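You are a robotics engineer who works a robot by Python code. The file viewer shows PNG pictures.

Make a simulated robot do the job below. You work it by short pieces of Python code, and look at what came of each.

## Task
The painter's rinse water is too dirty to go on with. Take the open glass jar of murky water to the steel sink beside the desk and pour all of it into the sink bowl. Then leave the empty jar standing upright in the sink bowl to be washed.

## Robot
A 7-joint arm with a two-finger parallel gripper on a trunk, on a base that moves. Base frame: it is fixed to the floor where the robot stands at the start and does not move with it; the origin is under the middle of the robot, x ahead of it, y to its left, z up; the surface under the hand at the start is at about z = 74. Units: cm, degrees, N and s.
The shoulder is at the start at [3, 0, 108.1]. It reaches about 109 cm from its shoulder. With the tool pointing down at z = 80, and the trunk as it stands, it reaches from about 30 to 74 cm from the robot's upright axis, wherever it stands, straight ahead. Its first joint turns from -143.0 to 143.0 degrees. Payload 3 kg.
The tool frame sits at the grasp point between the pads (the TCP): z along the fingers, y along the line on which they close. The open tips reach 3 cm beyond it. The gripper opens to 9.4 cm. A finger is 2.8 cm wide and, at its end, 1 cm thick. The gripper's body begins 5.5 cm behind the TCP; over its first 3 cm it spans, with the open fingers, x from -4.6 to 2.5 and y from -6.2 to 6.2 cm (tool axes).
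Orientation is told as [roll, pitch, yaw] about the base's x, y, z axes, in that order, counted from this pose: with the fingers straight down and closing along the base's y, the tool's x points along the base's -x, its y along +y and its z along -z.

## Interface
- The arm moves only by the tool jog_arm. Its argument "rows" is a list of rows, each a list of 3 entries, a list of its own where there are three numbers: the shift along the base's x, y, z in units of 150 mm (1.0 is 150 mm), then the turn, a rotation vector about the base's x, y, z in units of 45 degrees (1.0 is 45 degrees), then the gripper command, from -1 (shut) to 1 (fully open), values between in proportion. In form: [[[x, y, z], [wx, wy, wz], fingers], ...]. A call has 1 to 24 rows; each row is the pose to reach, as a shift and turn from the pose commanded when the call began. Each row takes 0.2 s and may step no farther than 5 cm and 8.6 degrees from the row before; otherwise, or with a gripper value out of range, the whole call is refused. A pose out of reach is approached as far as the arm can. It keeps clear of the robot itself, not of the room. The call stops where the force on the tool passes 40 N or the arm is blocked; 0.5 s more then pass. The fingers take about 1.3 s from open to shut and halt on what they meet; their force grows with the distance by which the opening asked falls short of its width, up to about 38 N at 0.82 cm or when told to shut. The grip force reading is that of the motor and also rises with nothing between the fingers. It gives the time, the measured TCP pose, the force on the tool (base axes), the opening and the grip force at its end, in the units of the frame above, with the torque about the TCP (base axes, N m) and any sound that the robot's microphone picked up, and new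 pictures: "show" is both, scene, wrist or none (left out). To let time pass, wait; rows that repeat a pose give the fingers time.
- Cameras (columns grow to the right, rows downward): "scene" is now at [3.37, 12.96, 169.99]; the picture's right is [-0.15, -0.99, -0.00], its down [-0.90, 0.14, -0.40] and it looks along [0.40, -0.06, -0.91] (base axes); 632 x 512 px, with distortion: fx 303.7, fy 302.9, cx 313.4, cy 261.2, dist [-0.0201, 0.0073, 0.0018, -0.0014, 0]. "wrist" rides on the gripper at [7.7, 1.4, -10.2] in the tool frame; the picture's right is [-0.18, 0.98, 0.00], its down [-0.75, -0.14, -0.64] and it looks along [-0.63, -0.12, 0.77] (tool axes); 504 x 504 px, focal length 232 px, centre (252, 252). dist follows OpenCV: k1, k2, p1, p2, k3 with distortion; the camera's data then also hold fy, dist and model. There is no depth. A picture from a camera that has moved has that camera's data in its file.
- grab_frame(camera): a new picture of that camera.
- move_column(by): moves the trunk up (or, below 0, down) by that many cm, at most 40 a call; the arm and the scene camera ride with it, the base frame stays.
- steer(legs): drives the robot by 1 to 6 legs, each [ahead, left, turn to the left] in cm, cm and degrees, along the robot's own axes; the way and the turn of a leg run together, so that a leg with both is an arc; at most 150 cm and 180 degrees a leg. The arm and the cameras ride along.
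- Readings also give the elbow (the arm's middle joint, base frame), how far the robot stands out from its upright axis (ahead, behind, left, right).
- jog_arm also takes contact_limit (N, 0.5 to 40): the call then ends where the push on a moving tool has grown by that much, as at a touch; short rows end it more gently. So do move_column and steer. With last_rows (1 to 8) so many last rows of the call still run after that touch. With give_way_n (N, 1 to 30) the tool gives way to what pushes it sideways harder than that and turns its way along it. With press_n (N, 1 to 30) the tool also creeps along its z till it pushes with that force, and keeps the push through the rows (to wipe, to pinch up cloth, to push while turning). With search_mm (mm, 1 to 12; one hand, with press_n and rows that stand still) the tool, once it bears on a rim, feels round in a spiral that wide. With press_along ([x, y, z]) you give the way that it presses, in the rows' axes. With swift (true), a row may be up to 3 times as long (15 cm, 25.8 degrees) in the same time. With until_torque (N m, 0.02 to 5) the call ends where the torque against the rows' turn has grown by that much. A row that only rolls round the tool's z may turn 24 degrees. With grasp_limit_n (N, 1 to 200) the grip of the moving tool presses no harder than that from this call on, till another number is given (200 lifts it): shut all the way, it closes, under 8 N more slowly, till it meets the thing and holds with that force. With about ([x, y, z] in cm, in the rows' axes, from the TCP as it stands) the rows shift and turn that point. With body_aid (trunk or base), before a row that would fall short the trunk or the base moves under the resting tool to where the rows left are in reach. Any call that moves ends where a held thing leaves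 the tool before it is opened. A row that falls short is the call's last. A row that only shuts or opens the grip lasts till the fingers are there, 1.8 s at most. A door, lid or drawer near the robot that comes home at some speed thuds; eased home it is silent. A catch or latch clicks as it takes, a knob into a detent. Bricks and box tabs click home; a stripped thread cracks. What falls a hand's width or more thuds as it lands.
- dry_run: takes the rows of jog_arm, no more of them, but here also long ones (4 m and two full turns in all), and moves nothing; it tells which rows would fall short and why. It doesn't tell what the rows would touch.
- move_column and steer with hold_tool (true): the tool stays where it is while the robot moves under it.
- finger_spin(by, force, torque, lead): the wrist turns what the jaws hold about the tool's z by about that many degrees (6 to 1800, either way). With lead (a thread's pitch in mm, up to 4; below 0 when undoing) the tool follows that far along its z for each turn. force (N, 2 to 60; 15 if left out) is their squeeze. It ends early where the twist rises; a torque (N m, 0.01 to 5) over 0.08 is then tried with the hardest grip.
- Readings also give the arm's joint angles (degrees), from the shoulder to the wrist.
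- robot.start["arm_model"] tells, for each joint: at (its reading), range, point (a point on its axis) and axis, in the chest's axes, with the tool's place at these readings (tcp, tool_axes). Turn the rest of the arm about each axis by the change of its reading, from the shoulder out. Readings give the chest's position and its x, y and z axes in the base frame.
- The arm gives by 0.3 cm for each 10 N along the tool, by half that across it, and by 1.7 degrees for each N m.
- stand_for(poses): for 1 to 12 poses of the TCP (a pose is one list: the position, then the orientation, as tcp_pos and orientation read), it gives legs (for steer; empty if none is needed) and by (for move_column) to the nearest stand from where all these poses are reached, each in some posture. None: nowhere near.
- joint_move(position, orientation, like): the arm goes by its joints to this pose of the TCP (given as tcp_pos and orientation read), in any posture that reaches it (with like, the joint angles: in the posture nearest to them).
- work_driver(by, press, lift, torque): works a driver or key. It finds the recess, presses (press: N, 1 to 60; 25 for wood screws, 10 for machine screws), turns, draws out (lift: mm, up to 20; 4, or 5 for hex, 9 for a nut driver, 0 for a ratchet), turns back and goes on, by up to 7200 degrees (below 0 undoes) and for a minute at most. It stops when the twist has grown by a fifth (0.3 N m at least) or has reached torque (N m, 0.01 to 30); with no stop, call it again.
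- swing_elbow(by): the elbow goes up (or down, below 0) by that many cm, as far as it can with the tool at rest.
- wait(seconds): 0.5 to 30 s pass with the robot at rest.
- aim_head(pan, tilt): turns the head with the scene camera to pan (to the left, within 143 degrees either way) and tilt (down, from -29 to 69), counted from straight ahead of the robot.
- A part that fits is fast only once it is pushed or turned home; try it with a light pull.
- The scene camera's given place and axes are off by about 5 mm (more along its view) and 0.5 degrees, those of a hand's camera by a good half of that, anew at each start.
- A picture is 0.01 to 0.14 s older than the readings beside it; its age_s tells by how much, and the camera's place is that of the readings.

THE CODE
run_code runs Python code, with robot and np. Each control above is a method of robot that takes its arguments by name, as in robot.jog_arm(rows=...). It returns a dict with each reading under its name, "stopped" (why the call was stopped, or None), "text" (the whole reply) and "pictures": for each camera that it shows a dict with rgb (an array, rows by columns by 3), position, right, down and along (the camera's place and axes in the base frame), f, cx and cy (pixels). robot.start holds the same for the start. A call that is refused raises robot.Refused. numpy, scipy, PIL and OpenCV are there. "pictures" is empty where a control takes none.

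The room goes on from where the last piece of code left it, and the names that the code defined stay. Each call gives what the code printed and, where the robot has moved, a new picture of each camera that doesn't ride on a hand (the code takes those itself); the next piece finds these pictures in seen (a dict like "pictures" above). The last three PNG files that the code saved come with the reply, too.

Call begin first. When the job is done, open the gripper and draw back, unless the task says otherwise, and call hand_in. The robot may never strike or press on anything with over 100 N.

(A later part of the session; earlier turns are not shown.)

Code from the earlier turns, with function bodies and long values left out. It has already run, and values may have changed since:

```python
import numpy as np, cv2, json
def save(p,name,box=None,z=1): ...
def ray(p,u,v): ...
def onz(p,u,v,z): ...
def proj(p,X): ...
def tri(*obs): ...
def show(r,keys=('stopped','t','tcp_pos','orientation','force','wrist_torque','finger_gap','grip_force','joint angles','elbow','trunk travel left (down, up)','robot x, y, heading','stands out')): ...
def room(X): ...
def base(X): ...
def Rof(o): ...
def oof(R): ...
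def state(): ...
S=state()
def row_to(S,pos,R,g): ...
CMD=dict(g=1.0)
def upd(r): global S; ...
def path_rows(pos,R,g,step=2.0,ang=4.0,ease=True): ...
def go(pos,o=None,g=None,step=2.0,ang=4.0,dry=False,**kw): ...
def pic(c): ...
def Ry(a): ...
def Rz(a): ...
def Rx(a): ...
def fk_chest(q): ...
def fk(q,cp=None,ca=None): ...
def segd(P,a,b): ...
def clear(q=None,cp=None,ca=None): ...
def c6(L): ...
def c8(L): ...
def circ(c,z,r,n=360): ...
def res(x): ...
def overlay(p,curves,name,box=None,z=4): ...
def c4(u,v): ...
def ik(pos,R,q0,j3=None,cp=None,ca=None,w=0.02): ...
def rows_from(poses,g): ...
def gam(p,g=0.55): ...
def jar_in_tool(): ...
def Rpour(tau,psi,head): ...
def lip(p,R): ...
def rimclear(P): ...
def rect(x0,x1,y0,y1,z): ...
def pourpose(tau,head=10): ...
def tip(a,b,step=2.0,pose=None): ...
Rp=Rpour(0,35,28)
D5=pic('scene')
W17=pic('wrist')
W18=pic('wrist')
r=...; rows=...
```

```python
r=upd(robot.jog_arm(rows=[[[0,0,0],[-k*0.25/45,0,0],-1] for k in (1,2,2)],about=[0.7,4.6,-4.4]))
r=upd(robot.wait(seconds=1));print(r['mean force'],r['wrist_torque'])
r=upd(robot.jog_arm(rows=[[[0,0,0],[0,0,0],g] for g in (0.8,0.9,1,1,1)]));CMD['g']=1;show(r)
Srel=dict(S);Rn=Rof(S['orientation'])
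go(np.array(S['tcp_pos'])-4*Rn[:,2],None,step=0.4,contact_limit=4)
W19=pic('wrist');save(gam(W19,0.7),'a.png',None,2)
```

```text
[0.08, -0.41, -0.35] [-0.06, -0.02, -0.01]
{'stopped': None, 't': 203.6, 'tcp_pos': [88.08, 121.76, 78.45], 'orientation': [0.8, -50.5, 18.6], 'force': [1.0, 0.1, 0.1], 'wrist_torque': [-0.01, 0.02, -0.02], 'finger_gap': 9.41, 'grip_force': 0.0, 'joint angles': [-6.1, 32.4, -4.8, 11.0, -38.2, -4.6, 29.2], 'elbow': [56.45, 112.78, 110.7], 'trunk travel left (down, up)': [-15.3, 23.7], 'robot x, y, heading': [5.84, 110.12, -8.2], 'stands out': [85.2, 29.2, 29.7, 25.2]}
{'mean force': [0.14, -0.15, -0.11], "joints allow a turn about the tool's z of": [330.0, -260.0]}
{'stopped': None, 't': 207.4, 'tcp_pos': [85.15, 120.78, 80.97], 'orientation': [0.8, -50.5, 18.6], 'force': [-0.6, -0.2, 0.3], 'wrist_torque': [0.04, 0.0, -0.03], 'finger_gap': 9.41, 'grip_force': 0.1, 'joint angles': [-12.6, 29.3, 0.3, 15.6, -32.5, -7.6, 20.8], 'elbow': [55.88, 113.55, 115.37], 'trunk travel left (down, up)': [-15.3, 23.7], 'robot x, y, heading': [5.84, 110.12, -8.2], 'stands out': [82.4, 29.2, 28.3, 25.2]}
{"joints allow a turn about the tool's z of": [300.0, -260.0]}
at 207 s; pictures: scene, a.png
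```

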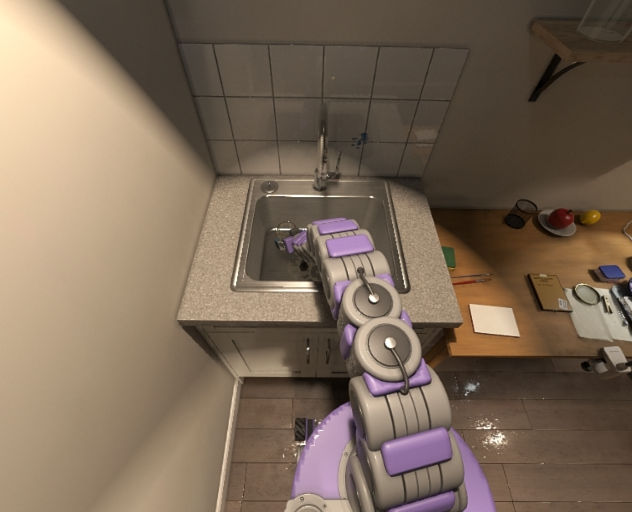

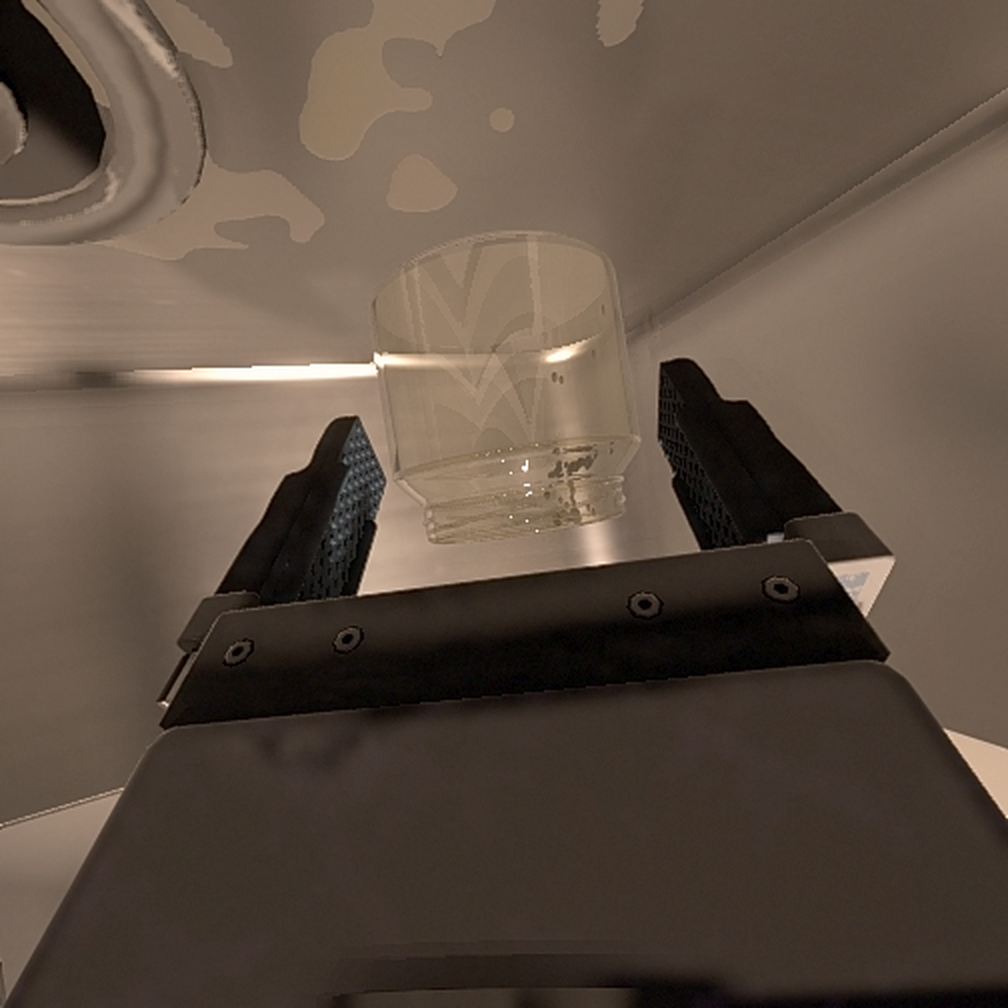

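```python
go(np.array(S['tcp_pos'])-4*Rn[:,2]+[0,0,2],None,step=1,contact_limit=6);print(room(S['tcp_pos']))
go(base([57,126,97]),None,step=1.5);print(room(S['tcp_pos']),rimclear(fk(S['joint angles'])[0]))
go(base([48,108,108]),[0,-20,10],step=2,ang=3);print(room(S['tcp_pos']),rimclear(fk(S['joint angles'])[0]))
r=upd(robot.wait(seconds=2))
D6=pic('scene');W20=pic('wrist')
save(D6,'a.png',(170,120,470,380),4);save(gam(W20,0.7),'b.png',None,2)
r=upd(robot.steer(legs=[[-25,0,0]]));show(r)
D7=robot.aim_head(pan=-25,tilt=48)['pictures']['scene'];save(D7,'c.png',None,2)
```

```text
{'stopped': None, 't': 210.1, 'tcp_pos': [82.34, 119.66, 85.42], 'orientation': [0.8, -50.5, 18.6], 'force': [-0.1, -0.2, 0.3], 'wrist_torque': [0.01, -0.03, -0.01], 'finger_gap': 9.41, 'grip_force': 0.1, 'joint angles': [-13.9, 25.8, 2.4, 19.6, -29.9, -9.3, 14.8], 'elbow': [54.58, 112.2, 120.85], 'trunk travel left (down, up)': [-15.3, 23.7], 'robot x, y, heading': [5.84, 110.12, -8.2], 'stands out': [79.8, 29.2, 26.9, 25.2]}
{"joints allow a turn about the tool's z of": [150.0, -240.0]}
[ 63.7 130.5  85.4]
{'stopped': None, 't': 213.4, 'tcp_pos': [75.02, 116.2, 97.2], 'orientation': [0.5, -50.5, 18.8], 'force': [0.3, -0.4, -0.2], 'wrist_torque': [0.0, -0.01, 0.01], 'finger_gap': 9.41, 'grip_force': 0.1, 'joint angles': [-10.1, 17.5, 4.0, 27.3, -29.2, -10.8, 6.3], 'elbow': [49.16, 108.12, 133.14], 'trunk travel left (down, up)': [-15.3, 23.7], 'robot x, y, heading': [5.84, 110.12, -8.2], 'stands out': [73.0, 29.2, 24.7, 25.2]}
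{"joints allow a turn about the tool's z of": [210.0, -230.0]}
[ 57.  126.   97.2] 14.9
{'stopped': None, 't': 218.0, 'tcp_pos': [63.47, 99.73, 108.0], 'orientation': [0.2, -20.0, 10.0], 'force': [-0.3, -0.5, -0.2], 'wrist_torque': [-0.02, 0.03, 0.0], 'finger_gap': 9.41, 'grip_force': 0.1, 'joint angles': [-7.8, 9.4, 19.2, 25.5, -42.6, 10.8, -1.6], 'elbow': [38.64, 95.56, 145.14], 'trunk travel left (down, up)': [-15.3, 23.7], 'robot x, y, heading': [5.84, 110.12, -8.2], 'stands out': [62.4, 29.2, 24.7, 25.2]}
{"joints allow a turn about the tool's z of": [230.0, -180.0]}
[ 48. 108. 108.] 24.2
{'stopped': None, 't': 222.0, 'tcp_pos': [38.56, 103.28, 108.01], 'orientation': [0.1, -20.0, 10.0], 'force': [0.7, -0.3, 1.4], 'wrist_torque': [0.03, 0.0, 0.04], 'finger_gap': 9.41, 'grip_force': 0.0, 'joint angles': [-7.8, 9.4, 19.1, 25.5, -42.6, 10.8, -1.5], 'elbow': [13.69, 99.13, 145.31], 'trunk travel left (down, up)': [-15.1, 23.9], 'robot x, y, heading': [-18.88, 113.65, -8.3], 'stands out': [62.3, 27.7, 24.8, 25.3]}
at 223 s; pictures: scene, a.png, b.png, c.png
```

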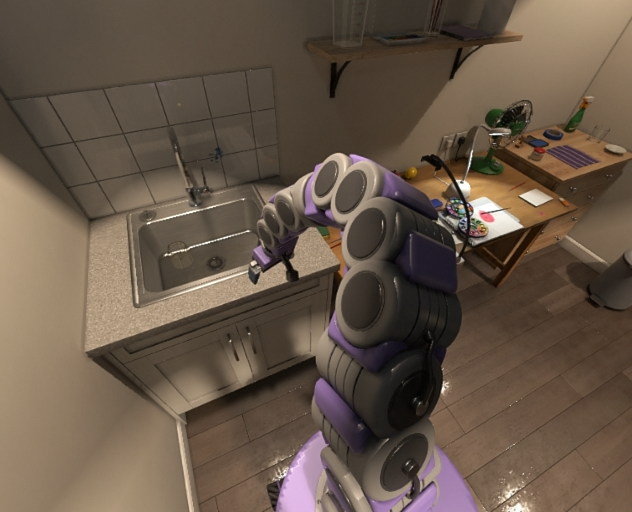

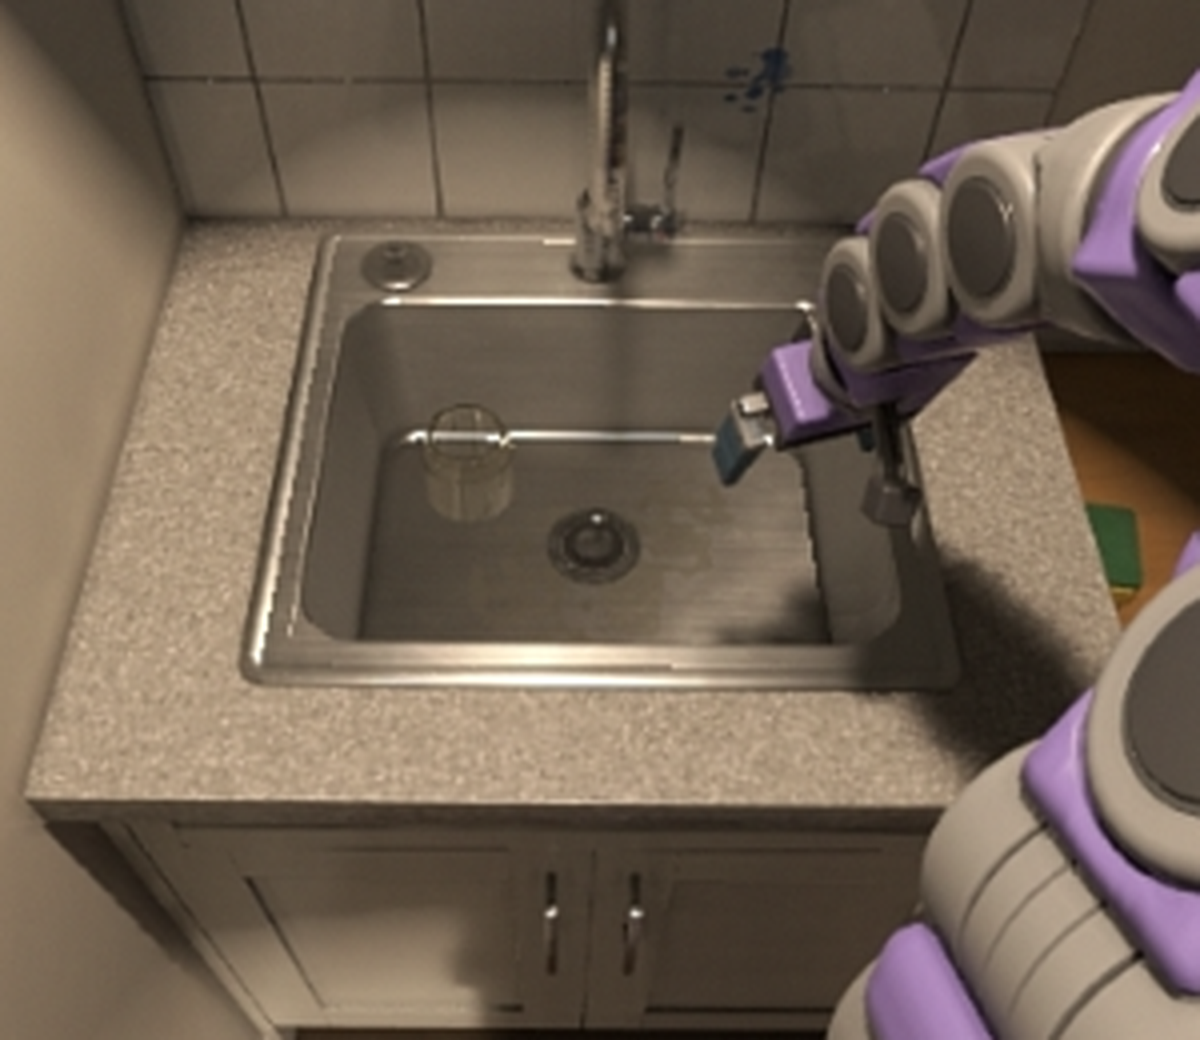

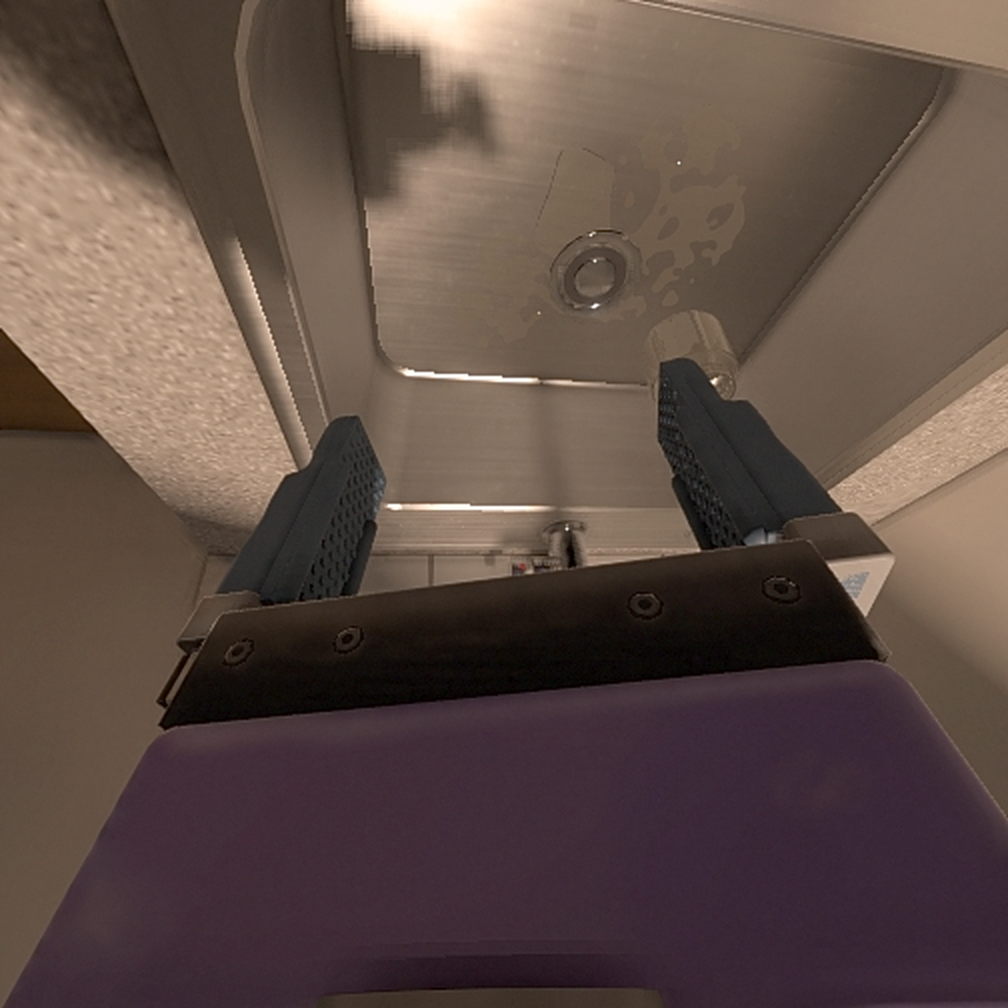

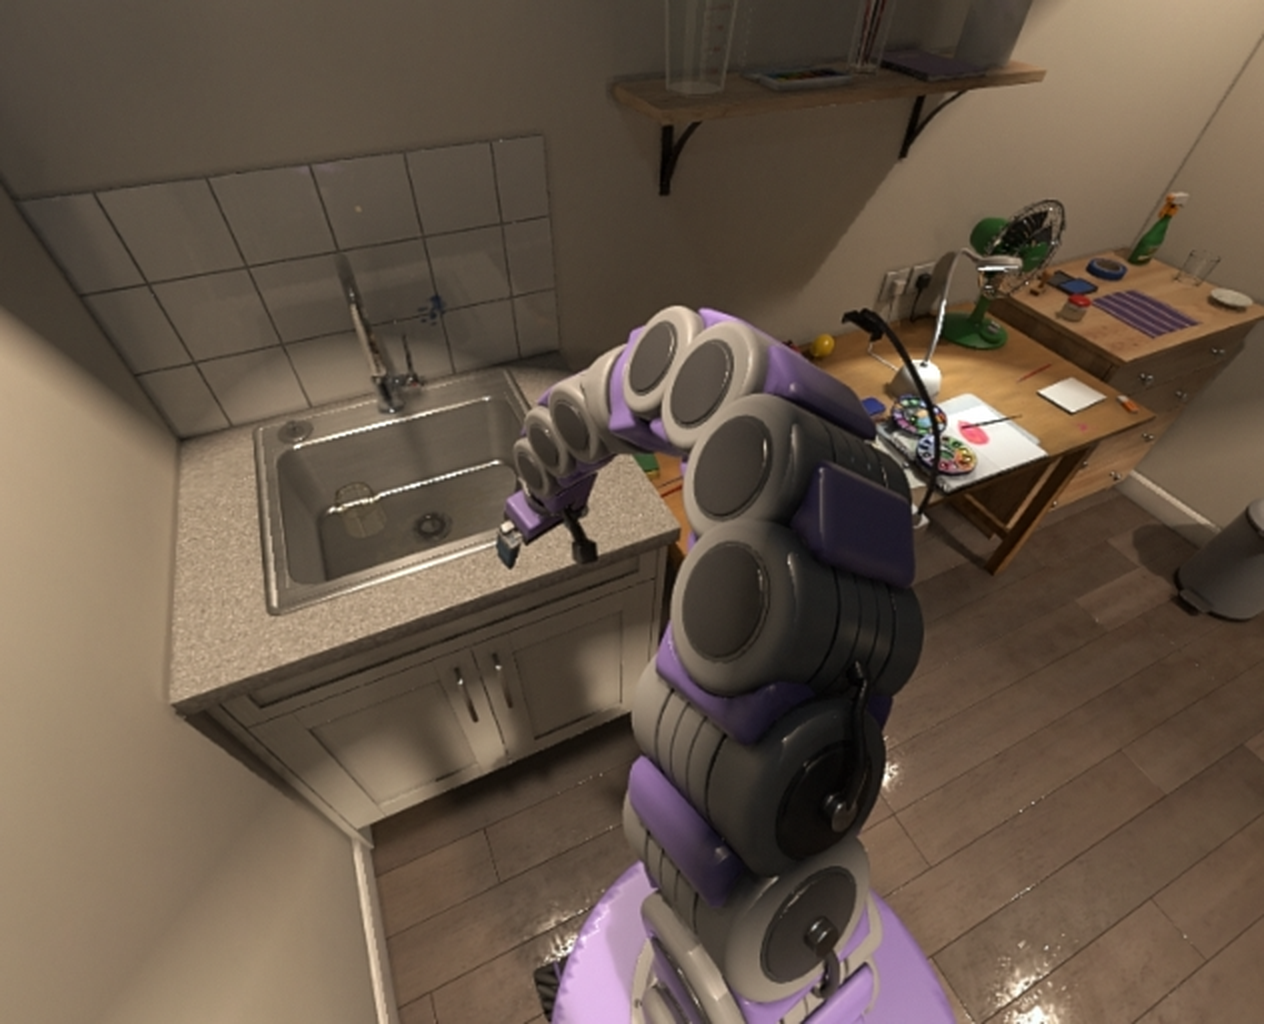

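Request:
hand_in()

```text
Handed in.
```

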